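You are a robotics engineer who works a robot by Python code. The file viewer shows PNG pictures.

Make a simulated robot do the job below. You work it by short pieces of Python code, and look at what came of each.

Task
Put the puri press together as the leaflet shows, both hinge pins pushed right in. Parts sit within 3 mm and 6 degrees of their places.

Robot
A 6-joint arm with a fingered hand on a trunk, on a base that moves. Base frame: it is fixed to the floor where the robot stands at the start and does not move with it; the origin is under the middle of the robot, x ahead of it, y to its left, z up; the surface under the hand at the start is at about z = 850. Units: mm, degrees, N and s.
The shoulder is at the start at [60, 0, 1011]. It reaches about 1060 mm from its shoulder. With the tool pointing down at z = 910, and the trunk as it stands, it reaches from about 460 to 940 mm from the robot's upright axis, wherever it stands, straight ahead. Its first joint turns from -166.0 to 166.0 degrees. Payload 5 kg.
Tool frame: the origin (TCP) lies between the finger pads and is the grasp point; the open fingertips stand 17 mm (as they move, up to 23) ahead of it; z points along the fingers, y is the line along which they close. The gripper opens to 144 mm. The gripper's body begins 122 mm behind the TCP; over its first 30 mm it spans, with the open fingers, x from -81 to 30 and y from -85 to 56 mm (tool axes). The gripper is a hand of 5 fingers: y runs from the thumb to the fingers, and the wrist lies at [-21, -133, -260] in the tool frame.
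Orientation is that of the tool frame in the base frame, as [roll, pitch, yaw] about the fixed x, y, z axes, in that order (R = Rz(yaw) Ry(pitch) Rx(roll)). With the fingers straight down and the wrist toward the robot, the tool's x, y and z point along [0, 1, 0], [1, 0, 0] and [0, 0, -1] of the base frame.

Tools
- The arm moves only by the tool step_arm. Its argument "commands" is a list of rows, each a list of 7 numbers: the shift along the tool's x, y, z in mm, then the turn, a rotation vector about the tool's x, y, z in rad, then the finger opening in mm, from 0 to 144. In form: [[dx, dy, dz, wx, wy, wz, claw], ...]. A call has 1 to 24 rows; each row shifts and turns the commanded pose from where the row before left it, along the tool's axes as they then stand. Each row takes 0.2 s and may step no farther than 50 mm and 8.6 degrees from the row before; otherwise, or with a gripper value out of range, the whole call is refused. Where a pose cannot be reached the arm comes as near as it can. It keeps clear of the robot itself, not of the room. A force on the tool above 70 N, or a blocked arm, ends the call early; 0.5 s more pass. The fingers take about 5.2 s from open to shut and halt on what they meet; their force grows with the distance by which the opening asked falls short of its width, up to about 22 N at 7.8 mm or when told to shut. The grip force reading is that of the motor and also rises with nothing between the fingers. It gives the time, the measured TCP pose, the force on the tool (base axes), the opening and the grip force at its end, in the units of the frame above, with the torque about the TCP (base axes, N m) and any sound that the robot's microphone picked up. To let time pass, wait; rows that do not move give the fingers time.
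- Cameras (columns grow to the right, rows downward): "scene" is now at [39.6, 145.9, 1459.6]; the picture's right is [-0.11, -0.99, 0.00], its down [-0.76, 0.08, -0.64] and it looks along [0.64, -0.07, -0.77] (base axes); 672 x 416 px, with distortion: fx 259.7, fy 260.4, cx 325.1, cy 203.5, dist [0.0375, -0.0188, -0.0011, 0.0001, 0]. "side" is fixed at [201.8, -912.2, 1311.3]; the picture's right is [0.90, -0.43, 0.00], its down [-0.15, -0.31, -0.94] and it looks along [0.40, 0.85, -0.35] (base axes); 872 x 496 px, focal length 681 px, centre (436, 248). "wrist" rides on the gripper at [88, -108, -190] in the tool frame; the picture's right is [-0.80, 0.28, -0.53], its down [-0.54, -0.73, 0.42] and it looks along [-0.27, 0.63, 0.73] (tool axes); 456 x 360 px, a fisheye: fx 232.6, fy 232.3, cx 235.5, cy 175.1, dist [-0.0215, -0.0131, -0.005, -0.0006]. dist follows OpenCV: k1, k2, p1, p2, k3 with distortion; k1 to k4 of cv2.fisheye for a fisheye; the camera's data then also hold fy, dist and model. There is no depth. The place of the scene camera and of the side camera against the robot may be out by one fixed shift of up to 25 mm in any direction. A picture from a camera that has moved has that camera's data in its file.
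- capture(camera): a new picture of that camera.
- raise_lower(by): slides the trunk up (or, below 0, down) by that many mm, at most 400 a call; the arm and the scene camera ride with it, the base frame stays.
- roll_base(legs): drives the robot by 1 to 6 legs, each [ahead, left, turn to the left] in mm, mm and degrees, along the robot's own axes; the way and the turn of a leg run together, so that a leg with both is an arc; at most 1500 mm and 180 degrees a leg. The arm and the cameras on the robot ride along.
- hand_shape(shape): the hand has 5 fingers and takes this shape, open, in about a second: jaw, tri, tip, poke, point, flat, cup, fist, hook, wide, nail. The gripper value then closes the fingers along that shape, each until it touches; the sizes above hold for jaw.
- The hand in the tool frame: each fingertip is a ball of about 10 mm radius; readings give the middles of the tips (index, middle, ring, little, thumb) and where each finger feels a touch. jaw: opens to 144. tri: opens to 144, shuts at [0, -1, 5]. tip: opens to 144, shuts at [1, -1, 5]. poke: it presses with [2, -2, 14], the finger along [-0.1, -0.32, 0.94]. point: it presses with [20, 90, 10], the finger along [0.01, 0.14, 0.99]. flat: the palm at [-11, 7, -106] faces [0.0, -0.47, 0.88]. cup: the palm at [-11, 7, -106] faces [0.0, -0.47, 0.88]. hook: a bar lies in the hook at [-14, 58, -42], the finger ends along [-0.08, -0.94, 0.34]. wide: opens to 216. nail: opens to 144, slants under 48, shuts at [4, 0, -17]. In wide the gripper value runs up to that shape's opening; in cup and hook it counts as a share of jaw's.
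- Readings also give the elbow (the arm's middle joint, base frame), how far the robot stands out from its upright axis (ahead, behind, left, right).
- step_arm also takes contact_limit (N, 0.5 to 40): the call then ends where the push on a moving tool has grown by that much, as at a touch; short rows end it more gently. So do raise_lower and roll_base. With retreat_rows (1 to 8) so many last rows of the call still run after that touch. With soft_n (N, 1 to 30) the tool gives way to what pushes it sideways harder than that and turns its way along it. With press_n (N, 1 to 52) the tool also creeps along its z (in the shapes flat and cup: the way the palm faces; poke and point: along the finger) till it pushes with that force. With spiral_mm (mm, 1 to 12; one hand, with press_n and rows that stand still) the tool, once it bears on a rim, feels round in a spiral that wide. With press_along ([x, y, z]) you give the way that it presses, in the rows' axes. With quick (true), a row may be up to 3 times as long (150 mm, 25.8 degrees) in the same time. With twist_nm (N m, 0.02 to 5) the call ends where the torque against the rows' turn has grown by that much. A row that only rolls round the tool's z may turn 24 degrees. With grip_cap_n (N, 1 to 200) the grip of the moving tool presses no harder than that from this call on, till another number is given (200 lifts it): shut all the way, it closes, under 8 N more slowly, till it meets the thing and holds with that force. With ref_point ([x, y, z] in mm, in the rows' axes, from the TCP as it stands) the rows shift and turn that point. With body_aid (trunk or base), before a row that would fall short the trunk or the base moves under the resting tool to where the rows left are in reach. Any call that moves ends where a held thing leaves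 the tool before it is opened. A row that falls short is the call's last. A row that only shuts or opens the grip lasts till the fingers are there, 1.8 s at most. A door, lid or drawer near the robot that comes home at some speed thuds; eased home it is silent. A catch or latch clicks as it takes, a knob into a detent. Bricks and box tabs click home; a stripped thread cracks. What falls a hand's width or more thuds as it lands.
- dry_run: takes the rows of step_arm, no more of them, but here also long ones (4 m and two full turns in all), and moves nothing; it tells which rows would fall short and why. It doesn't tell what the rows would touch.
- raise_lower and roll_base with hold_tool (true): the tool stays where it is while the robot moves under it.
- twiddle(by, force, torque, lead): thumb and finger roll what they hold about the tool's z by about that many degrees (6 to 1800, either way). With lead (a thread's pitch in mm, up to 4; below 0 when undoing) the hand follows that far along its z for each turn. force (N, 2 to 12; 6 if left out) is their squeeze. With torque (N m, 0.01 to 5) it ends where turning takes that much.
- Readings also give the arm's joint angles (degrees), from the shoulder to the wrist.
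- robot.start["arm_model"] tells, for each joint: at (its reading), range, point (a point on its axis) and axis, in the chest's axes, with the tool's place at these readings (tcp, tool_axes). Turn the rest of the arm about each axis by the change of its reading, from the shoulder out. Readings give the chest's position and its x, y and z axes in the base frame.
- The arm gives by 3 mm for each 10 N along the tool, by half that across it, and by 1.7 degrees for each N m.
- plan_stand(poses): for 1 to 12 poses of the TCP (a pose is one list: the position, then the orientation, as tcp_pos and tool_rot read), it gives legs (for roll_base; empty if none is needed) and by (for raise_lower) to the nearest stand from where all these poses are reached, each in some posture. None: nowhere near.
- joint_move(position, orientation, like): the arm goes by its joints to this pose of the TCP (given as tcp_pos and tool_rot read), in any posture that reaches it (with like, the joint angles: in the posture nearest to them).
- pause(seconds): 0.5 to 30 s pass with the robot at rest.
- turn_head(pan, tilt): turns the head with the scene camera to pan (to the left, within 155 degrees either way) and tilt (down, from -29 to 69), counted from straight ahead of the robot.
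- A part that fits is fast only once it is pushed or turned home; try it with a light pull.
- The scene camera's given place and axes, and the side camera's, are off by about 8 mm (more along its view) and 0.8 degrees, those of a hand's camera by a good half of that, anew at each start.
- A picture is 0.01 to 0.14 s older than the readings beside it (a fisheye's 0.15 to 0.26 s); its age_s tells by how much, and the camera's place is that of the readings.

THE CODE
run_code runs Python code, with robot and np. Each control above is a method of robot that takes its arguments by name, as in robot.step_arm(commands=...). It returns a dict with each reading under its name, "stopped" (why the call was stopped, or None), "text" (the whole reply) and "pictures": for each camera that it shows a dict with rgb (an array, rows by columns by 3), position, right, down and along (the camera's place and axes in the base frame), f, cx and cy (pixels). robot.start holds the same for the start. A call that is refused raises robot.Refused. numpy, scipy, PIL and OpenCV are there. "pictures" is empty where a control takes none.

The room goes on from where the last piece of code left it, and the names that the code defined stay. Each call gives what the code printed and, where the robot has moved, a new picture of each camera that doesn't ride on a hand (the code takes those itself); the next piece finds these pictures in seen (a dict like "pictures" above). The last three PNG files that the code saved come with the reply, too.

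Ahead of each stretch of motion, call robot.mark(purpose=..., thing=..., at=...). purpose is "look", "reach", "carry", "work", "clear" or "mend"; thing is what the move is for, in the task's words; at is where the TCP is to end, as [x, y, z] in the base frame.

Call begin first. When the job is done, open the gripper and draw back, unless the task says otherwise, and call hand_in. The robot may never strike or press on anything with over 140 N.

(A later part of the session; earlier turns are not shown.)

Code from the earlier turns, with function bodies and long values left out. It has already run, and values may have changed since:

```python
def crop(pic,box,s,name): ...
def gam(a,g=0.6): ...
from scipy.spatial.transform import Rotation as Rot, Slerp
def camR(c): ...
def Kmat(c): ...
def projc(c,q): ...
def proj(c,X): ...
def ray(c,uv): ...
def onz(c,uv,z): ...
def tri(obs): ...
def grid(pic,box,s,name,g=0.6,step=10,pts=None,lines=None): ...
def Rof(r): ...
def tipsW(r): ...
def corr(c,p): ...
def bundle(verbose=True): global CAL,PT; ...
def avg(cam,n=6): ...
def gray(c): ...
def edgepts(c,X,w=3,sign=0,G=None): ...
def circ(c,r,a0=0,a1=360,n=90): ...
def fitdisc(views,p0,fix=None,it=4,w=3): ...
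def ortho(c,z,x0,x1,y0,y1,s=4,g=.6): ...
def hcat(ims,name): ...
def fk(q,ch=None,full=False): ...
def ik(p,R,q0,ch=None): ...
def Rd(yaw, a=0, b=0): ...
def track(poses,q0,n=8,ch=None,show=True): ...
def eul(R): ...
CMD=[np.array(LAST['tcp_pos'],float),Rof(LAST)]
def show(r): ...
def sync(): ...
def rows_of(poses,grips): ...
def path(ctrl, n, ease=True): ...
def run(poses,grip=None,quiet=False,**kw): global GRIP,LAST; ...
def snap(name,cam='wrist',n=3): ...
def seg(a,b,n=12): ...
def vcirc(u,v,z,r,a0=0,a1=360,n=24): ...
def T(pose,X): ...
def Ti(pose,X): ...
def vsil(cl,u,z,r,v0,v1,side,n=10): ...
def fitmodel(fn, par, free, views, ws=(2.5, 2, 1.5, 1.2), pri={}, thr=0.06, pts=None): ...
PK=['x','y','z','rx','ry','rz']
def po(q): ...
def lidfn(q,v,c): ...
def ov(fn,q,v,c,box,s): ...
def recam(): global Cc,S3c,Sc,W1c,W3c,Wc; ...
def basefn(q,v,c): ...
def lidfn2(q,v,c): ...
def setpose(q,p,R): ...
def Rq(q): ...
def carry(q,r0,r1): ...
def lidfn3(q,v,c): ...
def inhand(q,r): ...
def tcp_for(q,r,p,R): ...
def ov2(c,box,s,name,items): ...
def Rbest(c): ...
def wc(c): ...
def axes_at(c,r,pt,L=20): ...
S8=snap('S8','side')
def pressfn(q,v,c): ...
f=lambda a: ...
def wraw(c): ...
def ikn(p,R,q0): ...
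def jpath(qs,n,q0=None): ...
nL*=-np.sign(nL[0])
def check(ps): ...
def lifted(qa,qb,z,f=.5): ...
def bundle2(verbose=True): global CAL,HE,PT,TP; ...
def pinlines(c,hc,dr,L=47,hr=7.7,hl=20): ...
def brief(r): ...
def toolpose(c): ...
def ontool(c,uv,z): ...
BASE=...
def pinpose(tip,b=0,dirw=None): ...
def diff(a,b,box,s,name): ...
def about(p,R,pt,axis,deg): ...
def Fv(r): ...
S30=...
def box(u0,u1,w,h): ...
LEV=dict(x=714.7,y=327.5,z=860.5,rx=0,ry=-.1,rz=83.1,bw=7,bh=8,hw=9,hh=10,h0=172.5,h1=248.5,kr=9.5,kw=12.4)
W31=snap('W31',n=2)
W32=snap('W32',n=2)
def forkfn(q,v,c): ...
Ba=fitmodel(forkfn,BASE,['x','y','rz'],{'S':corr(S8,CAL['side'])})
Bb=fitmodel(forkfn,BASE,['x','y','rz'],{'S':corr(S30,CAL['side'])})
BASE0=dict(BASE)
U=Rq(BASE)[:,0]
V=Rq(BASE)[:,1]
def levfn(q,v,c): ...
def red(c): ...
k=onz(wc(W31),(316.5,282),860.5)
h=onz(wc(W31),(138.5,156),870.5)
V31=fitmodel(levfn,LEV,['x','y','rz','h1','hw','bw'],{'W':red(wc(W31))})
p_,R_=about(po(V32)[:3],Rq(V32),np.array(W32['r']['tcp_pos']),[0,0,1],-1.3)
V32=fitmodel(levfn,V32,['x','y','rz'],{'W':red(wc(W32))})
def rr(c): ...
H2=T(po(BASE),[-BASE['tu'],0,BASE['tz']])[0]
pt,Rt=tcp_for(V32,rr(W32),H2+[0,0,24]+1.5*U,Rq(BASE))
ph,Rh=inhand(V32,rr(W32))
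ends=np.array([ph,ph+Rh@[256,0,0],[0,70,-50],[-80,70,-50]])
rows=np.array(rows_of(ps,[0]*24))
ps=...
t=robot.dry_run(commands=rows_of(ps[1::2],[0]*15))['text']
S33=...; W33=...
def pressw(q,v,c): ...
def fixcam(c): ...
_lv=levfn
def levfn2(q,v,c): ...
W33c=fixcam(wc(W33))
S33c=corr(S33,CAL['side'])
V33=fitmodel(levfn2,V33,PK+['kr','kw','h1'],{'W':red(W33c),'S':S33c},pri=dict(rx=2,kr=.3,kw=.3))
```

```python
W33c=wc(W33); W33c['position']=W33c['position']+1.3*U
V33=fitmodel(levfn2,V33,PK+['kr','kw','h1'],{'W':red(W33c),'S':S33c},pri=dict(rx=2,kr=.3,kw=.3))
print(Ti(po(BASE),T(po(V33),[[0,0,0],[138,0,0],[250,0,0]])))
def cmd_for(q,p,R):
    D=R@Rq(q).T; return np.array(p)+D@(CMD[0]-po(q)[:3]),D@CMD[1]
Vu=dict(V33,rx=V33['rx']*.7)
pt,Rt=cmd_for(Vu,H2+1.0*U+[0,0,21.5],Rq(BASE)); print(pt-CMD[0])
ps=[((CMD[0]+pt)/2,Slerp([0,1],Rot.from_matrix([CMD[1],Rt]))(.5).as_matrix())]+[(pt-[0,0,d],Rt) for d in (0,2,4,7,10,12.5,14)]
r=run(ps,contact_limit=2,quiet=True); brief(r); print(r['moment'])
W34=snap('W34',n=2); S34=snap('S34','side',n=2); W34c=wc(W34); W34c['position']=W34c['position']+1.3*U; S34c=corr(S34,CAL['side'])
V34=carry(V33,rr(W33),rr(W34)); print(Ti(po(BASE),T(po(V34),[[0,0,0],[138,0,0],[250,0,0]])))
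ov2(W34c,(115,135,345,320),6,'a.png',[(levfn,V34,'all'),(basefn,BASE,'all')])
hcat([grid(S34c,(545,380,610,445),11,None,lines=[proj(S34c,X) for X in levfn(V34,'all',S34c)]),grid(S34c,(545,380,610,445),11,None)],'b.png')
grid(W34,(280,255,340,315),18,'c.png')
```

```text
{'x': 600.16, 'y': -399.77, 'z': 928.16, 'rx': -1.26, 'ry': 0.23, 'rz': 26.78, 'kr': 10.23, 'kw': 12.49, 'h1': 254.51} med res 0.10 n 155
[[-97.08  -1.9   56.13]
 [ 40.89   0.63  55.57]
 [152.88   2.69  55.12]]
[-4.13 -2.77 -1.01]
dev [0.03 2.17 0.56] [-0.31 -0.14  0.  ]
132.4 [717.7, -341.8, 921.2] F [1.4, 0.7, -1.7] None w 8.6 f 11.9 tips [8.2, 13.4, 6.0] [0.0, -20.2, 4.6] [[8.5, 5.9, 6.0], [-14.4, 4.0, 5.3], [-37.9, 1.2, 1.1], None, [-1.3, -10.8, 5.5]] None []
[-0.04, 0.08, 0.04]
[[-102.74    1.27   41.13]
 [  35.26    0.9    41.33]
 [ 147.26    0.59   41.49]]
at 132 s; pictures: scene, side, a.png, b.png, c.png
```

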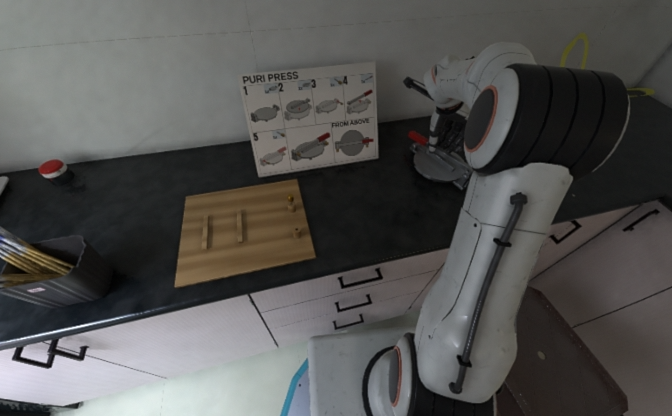

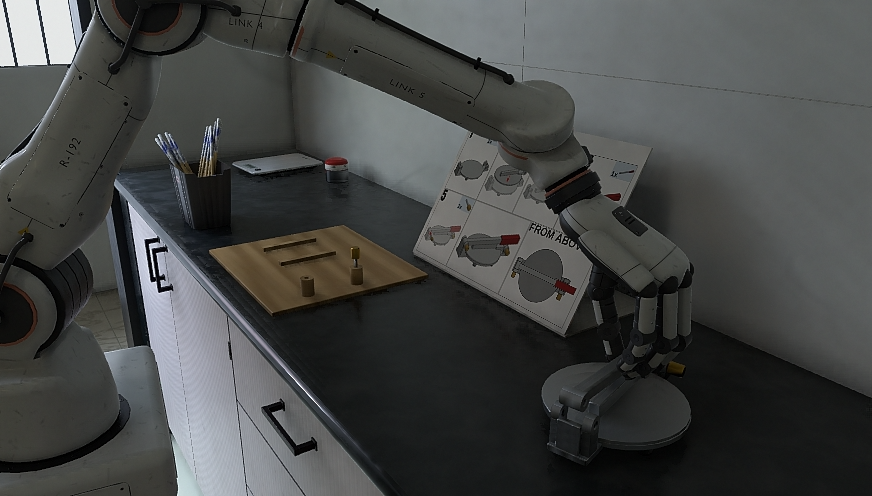

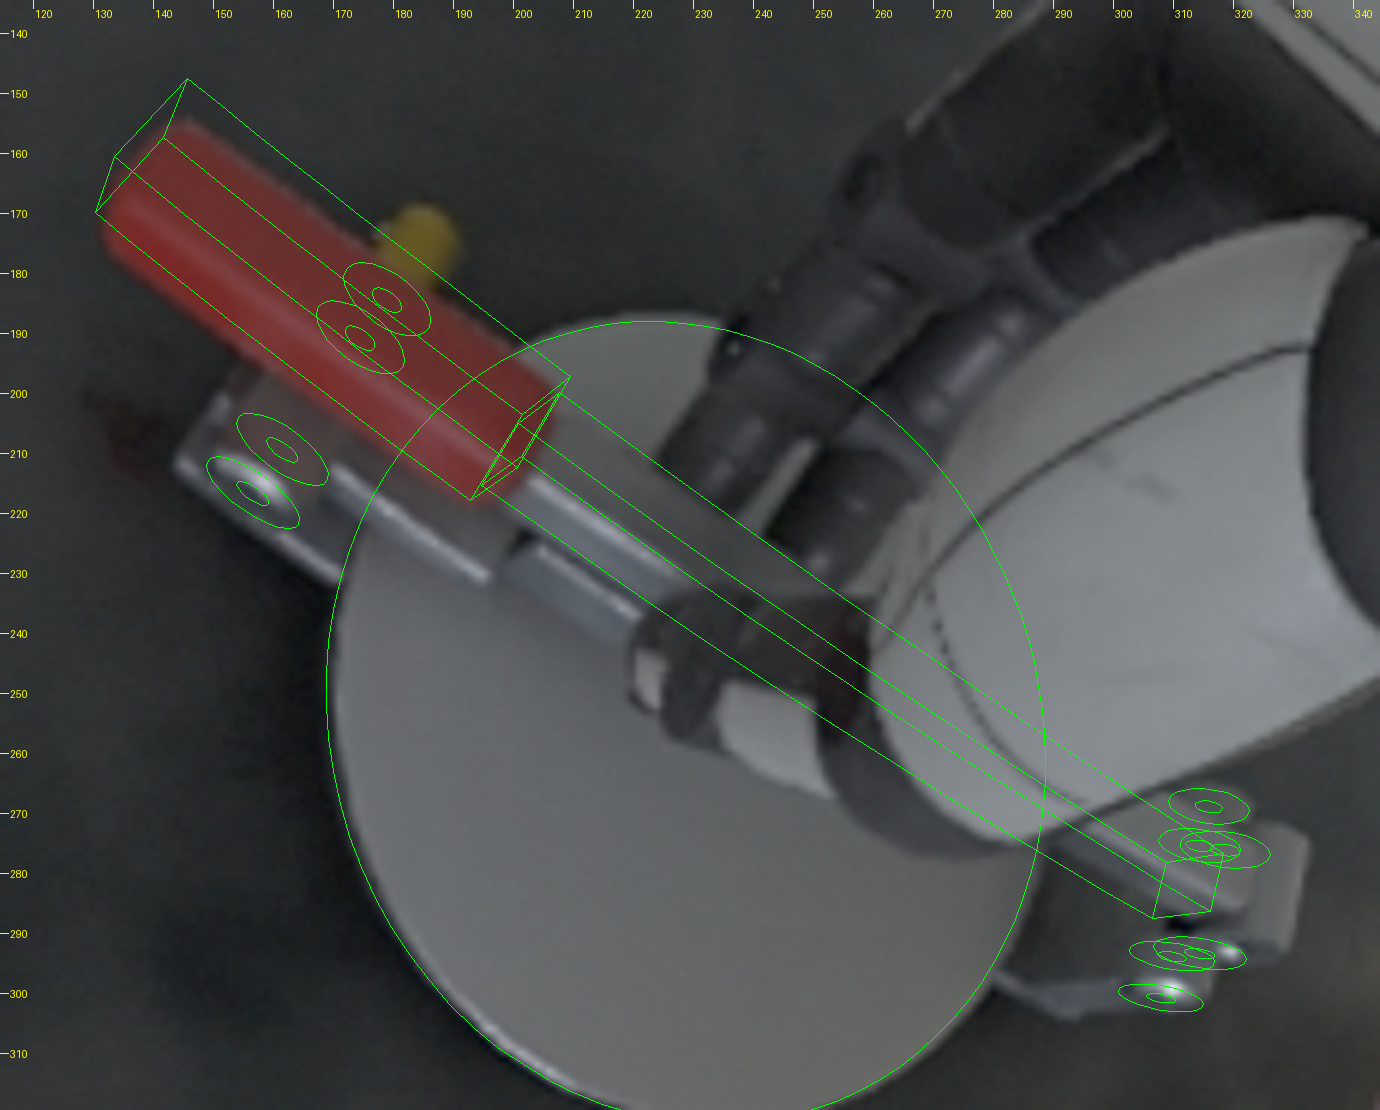

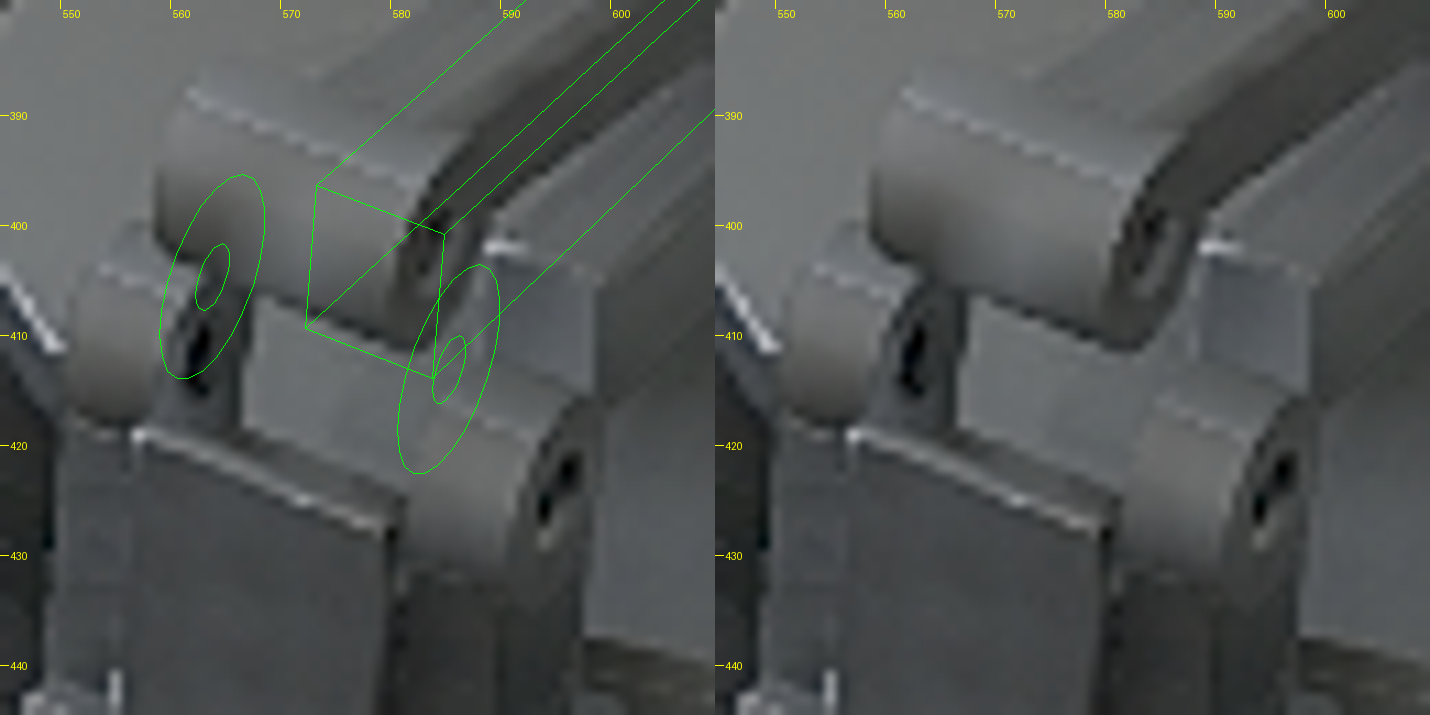

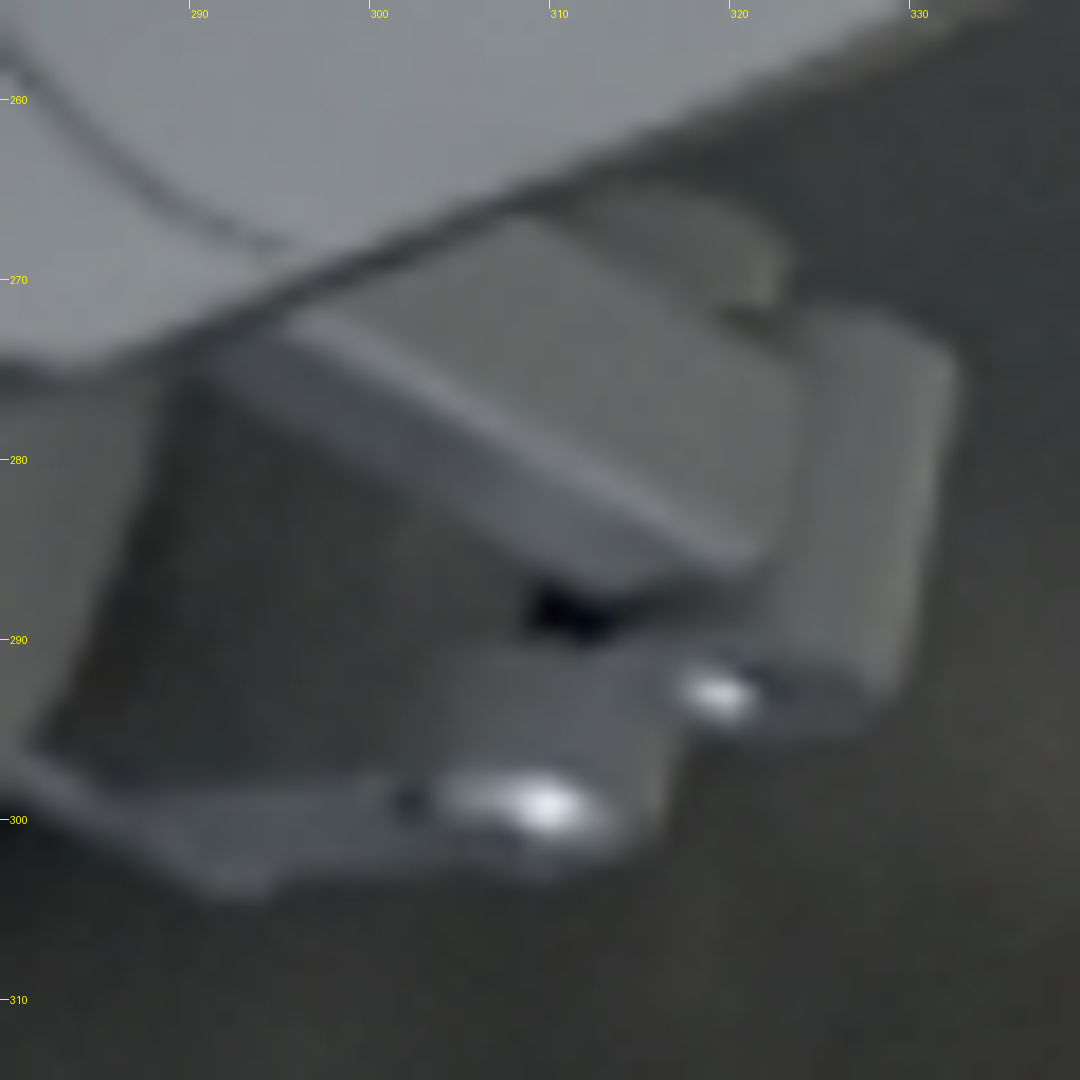

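```python
def levfn3(q,v,c):
    if v!='S': return _lv(q,v,c)
    P_=po(q); cl=Ti(P_,c['position'])[0]; bw,bh,kr,kw=[q[k] for k in('bw','bh','kr','kw')]
    L=[vsil(cl,0,0,kr,-9,1,1,14),vcirc(0,-kw,0,kr,90,200,16),vcirc(0,-kw,0,kr,250,310,8),vcirc(0,kw,0,kr,165,210,8),seg([18,-bw,-bh],[80,-bw,-bh],16)]
    return [T(P_,X) for X in L]
V34=setpose(V34,T(po(BASE),[-102.5,3.5,52.7])[0],Rq(V34)); V34['ry']=4.8; V34['rz']-=1
V34=fitmodel(levfn3,V34,PK,{'W':red(W34c),'S':S34c},pri=dict(rx=2))
print(Ti(po(BASE),T(po(V34),[[0,0,0],[138,0,0],[250,0,0]])))
ov2(W34c,(115,135,345,320),6,'a.png',[(levfn,V34,'all'),(basefn,BASE,'all')])
ov2(S34c,(535,345,635,445),12,'b.png',[(levfn,V34,'all'),(basefn,BASE,'all')])
diff(S34,S33,(525,335,730,470),6,'c.png')
print(inhand(V33,rr(W33)),inhand(V34,rr(W34)))
```

```text
{'x': 593.26, 'y': -397.24, 'z': 925.22, 'rx': 0.62, 'ry': 5.09, 'rz': 24.77} med res 0.20 n 131
[[-102.19    3.38   53.18]
 [  35.25    1.09   40.95]
 [ 146.79   -0.77   31.02]]
(array([-135.98,  -14.42,    7.06]), array([[ 1.  ,  0.09,  0.01],
       [ 0.09, -1.  , -0.01],
       [ 0.  ,  0.01, -1.  ]])) (array([-135.18,  -16.54,   -4.98]), array([[ 0.99,  0.1 ,  0.09],
       [ 0.1 , -0.99,  0.02],
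       [ 0.09, -0.01, -1.  ]]))
at 132 s; pictures: a.png, b.png, c.png
```

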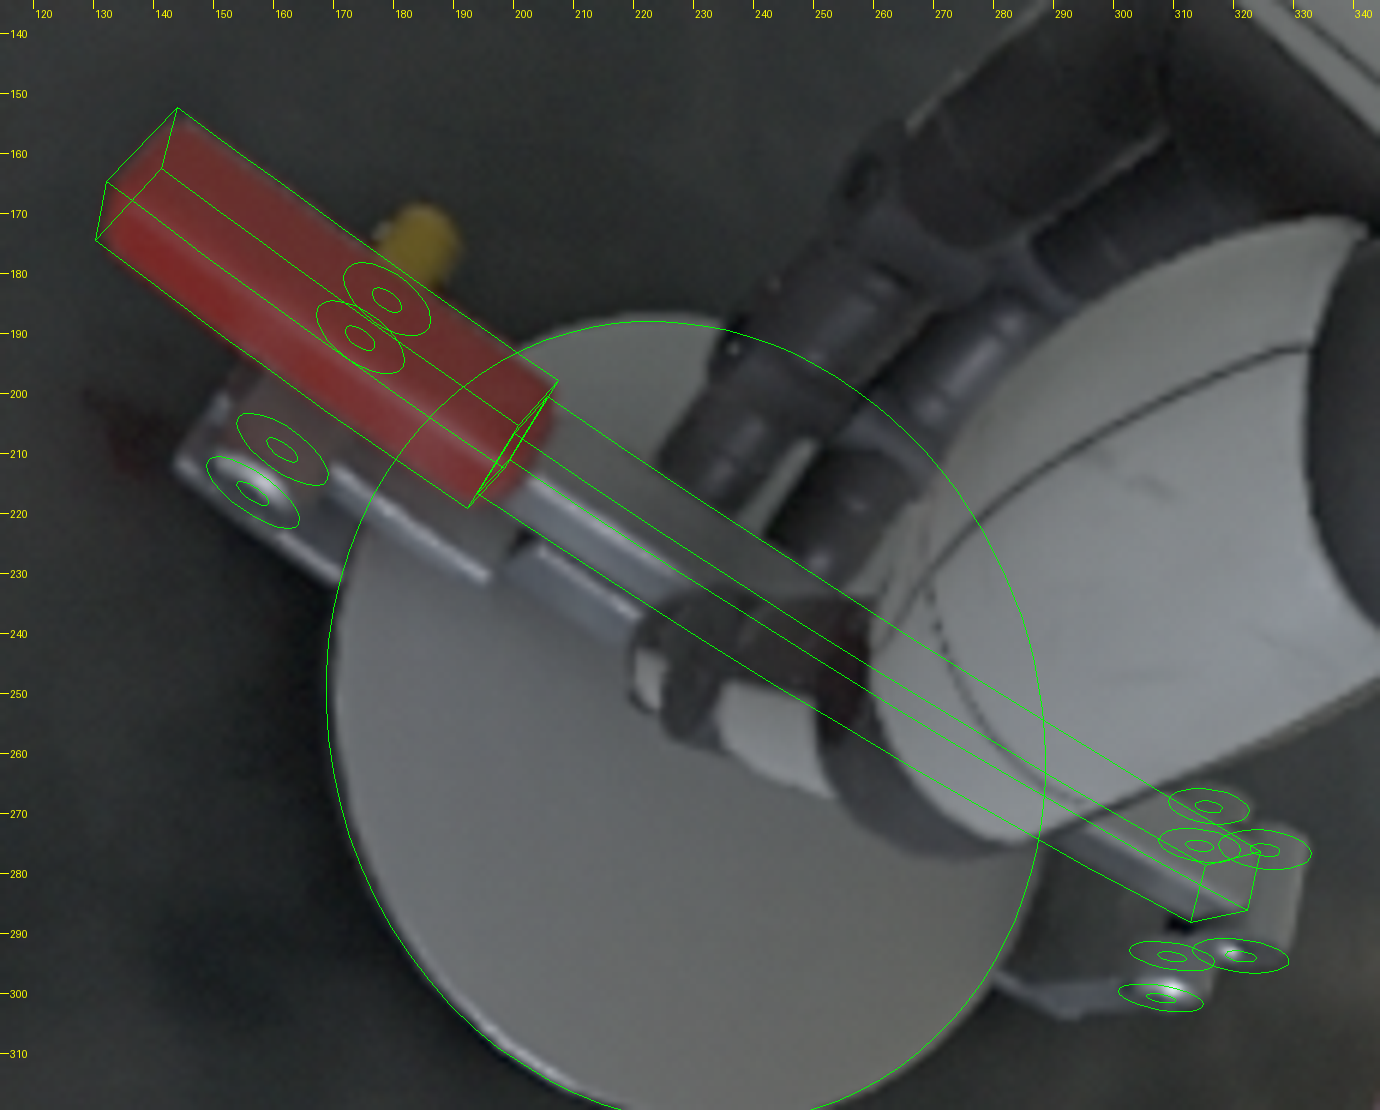

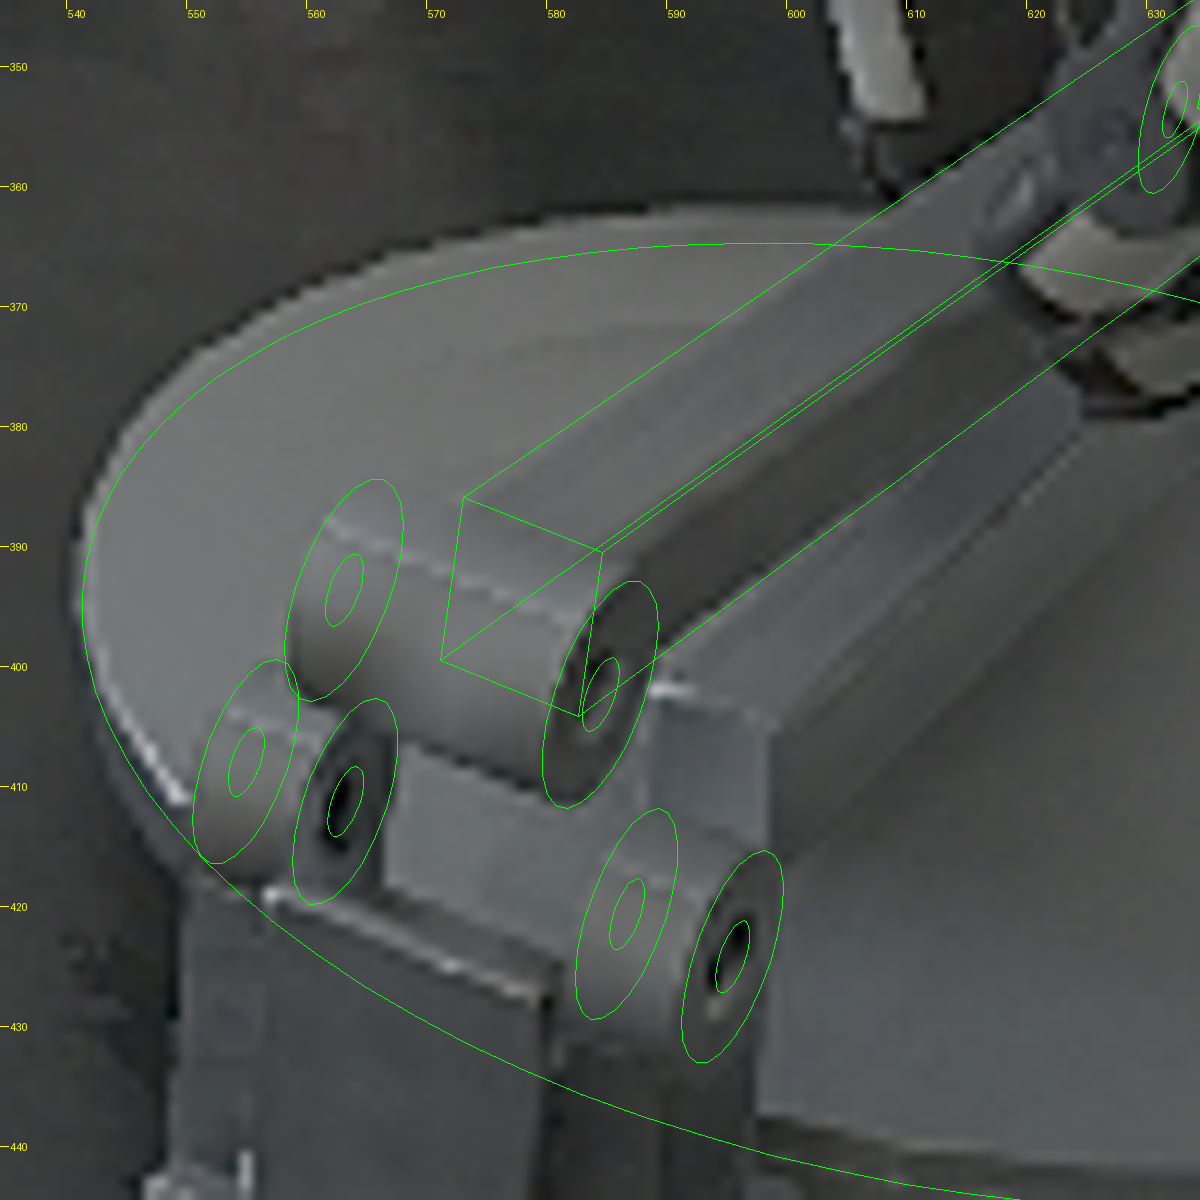

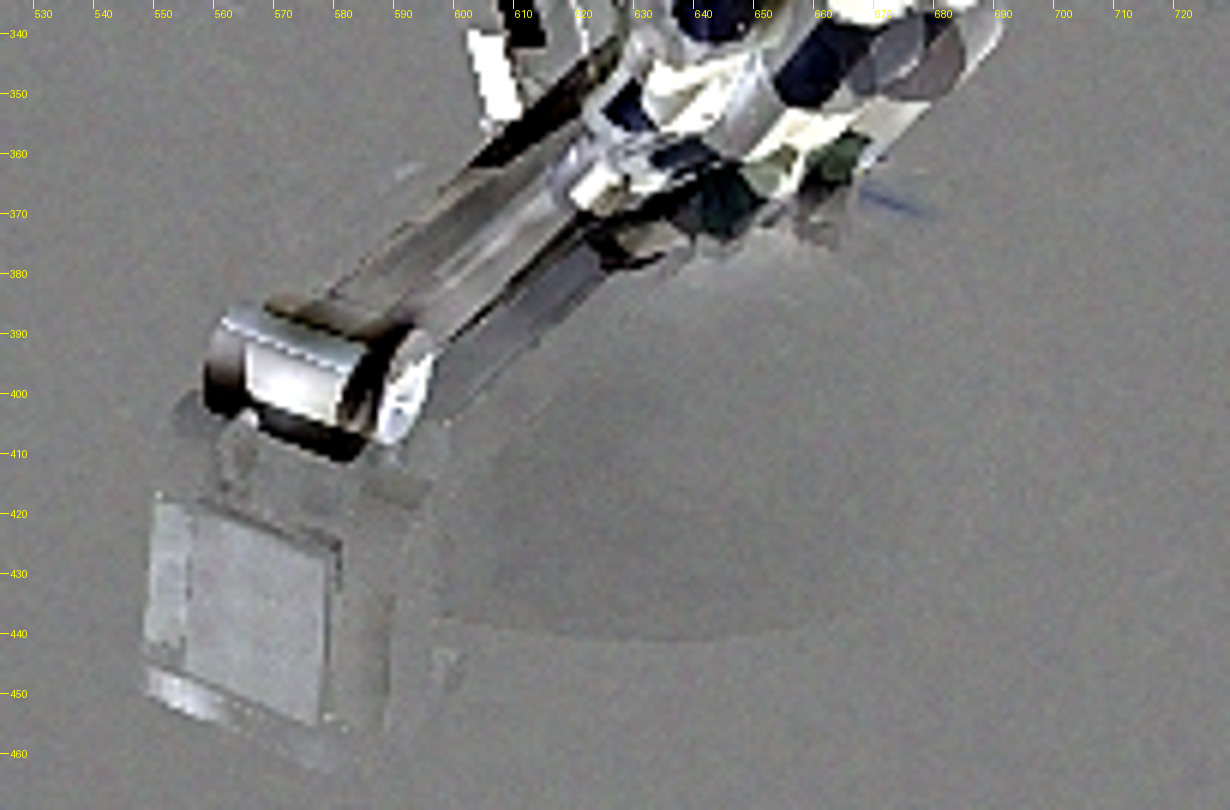

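```python
robot.mark(purpose='mend',thing='lever, centred over the tall fork',at=[718,-342,913])
pt,Rt=cmd_for(V34,H2+1.0*U+[0,0,22.5],Rq(BASE)); print(pt-CMD[0])
pm,Rm=cmd_for(V34,po(V34)[:3]+[0,0,2.5],Rot.from_euler('xyz',[.3,2.5,25],degrees=True).as_matrix())
r=run(path([(pm,Rm),(pt,Rt)],5),quiet=True); brief(r)
def look_lever(n,prev,Wp,fn):
    W=snap('W%d'%n,n=2); S=snap('S%d'%n,'side',n=2); Wc_=wc(W); Wc_['position']=Wc_['position']+1.3*U; Sc_=corr(S,CAL['side'])
    q=carry(prev,rr(Wp),rr(W)); print('pred',Ti(po(BASE),T(po(q),[[0,0,0],[138,0,0],[250,0,0]])))
    q=fitmodel(fn,q,PK,{'W':red(Wc_),'S':Sc_},pri=dict(rx=1.5),ws=(3,2.5,2,1.5,1.2))
    print('fit',Ti(po(BASE),T(po(q),[[0,0,0],[138,0,0],[250,0,0]])))
    ov2(Wc_,(115,135,345,320),6,'a.png',[(levfn,q,'all'),(basefn,BASE,'all')])
    hcat([grid(Sc_,(545,375,610,440),11,None,lines=[proj(Sc_,X) for X in levfn(q,'all',Sc_)]),grid(Sc_,(545,375,610,440),11,None)],'b.png')
    grid(W,(285,255,345,315),16,'c.png')
    return q,W,S
V35,W35,S35=look_lever(35,V34,W34,levfn3)
```

```text
[ 0.64 -0.85 14.48]
dev [ 0.89  2.33 -0.32] [-0.22 -0.22 -0.06]
133.8 [719.2, -342.5, 934.8] F [-0.2, -0.2, -1.8] None w 8.6 f 12.5 tips [7.9, 13.1, 5.7] [0.0, -20.2, 4.6] [[8.7, 5.8, 5.7], [-14.9, 4.2, 4.3], [-38.9, 1.9, 0.2], None, [-1.0, -10.5, 5.3]] None []
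pred [[-101.35    0.59   54.32]
 [  36.65    0.49   54.52]
 [ 148.65    0.41   54.68]]
{'x': 595.82, 'y': -400.96, 'z': 923.61, 'rx': 0.28, 'ry': -1.06, 'rz': 26.25} med res 0.12 n 134
fit [[-101.5    -1.08   51.57]
 [  36.47    0.17   54.12]
 [ 148.44    1.19   56.19]]
at 134 s; pictures: scene, side, a.png, b.png, c.png
```

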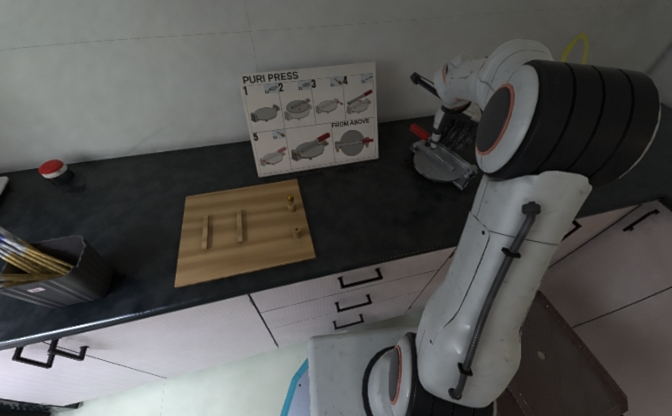

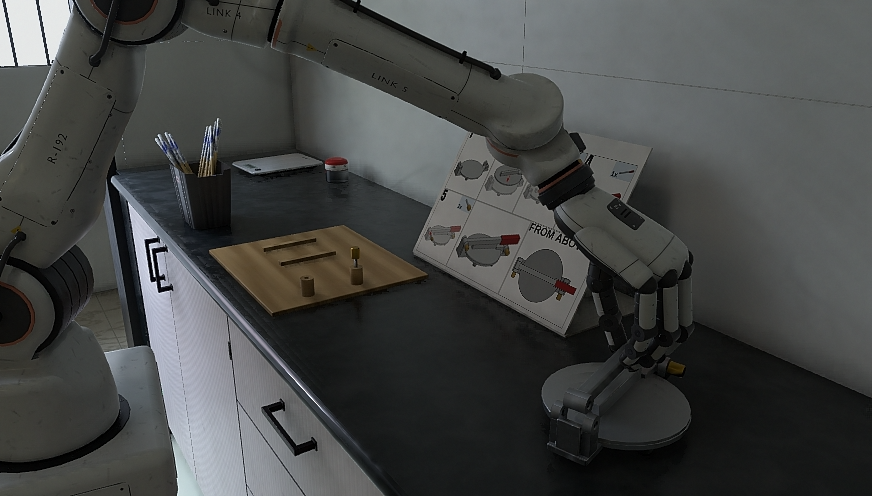

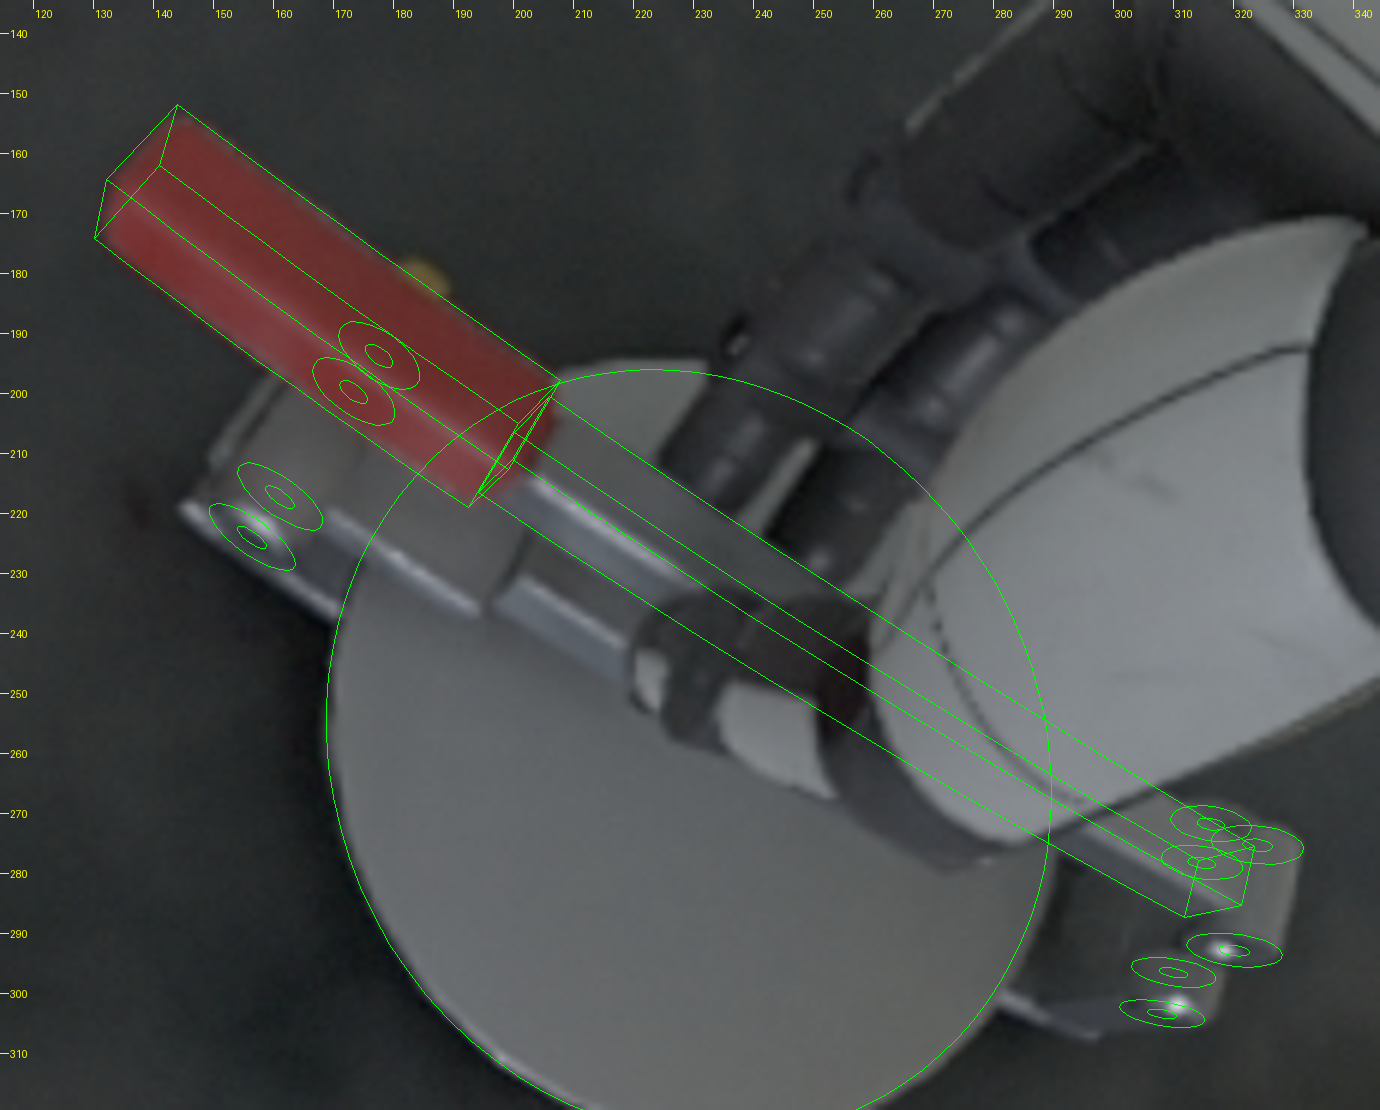

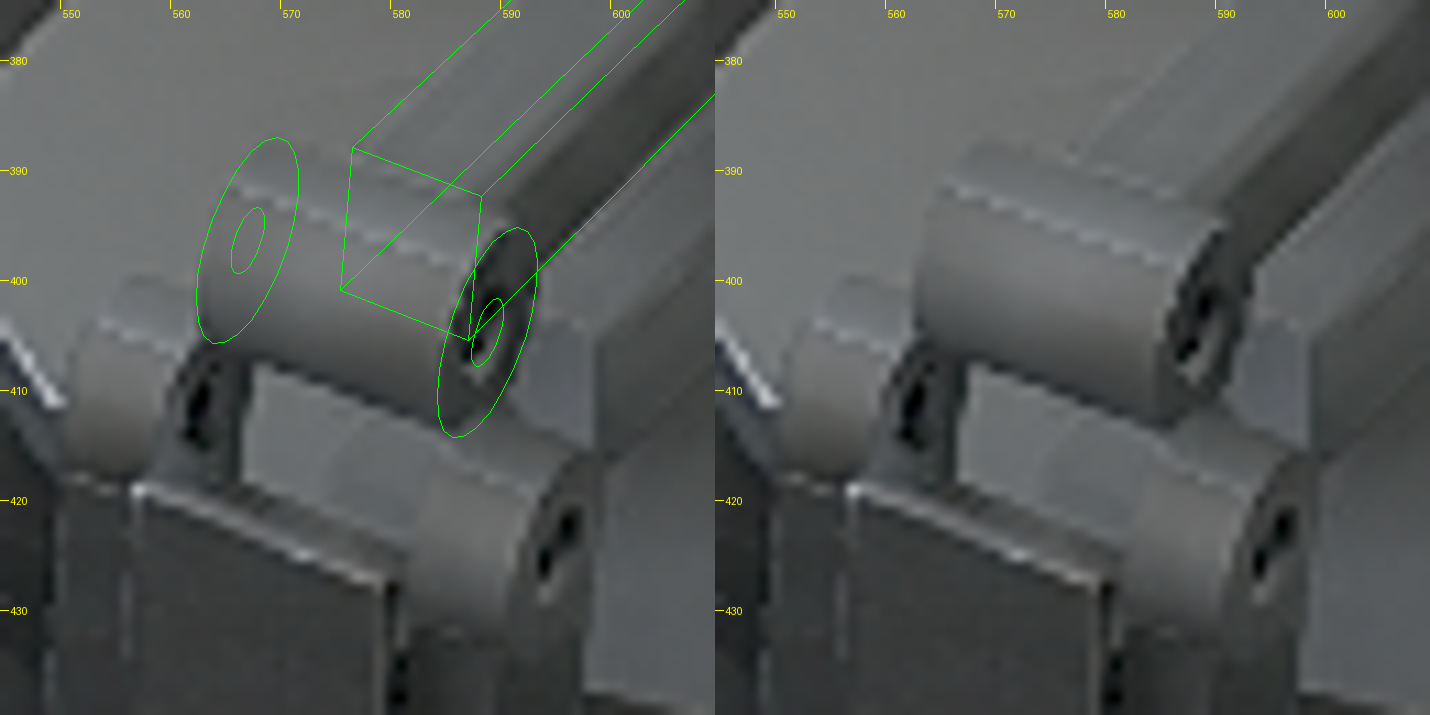

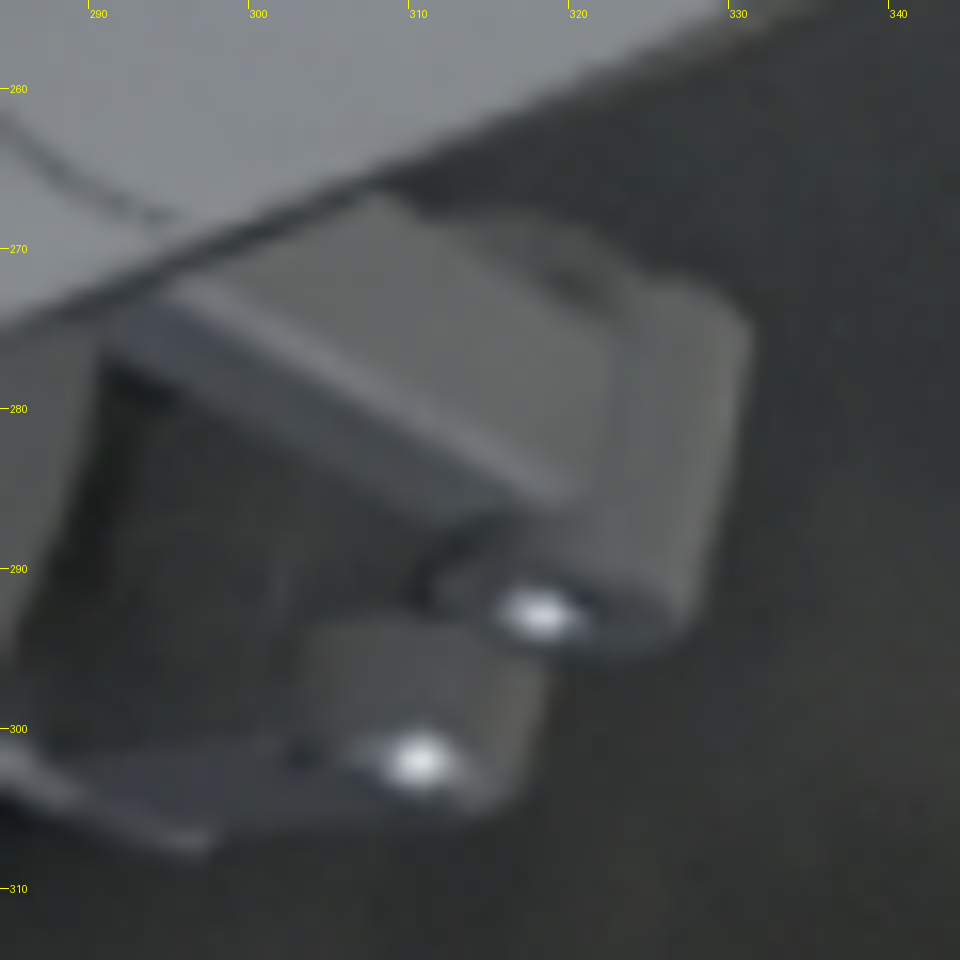

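```python
robot.mark(purpose='carry',thing='lever onto the puri press',at=[718,-342,913])
p,R=about(CMD[0],CMD[1],T(po(BASE),[25,0,54])[0],[0,0,1],-.4)
r=run([(p+[0,0,d],R) for d in (.3,-1,-3,-6,-9)],quiet=True); brief(r); print(r['moment'])
def levfn4(q,v,c):
    if v!='S': return _lv(q,v,c)
    P_=po(q); cl=Ti(P_,c['position'])[0]; bw,bh,kr,kw=[q[k] for k in('bw','bh','kr','kw')]
    L=[vsil(cl,0,0,kr,-6,5,1,14),vcirc(0,-kw,0,kr,80,170,16),vcirc(0,kw,0,kr,165,210,8),seg([18,-bw,-bh],[80,-bw,-bh],16)]
    return [T(P_,X) for X in L]
V36,W36,S36=look_lever(36,V35,W35,levfn4)
```

```text
dev [ 1.19  1.19 -0.42] [-0.11 -0.03 -0.14]
135.0 [719.5, -343.7, 925.7] F [0.7, -0.2, -1.6] None w 8.6 f 11.8 tips [7.9, 13.1, 5.7] [0.0, -20.2, 4.6] [[9.4, 6.4, 5.5], [-14.8, 4.1, 5.1], [-38.9, 1.6, 0.4], None, [-1.4, -10.7, 4.5]] None []
[0.03, 0.0, 0.0]
pred [[-101.31   -2.33   43.08]
 [  36.67   -2.04   45.25]
 [ 148.66   -1.81   47.02]]
{'x': 594.97, 'y': -400.8, 'z': 914.36, 'rx': 0.22, 'ry': -1.64, 'rz': 25.62} med res 0.11 n 123
fit [[-102.2    -0.57   42.32]
 [  35.74   -0.82   46.26]
 [ 147.7    -1.03   49.46]]
at 135 s; pictures: scene, side, a.png, b.png, c.png
```

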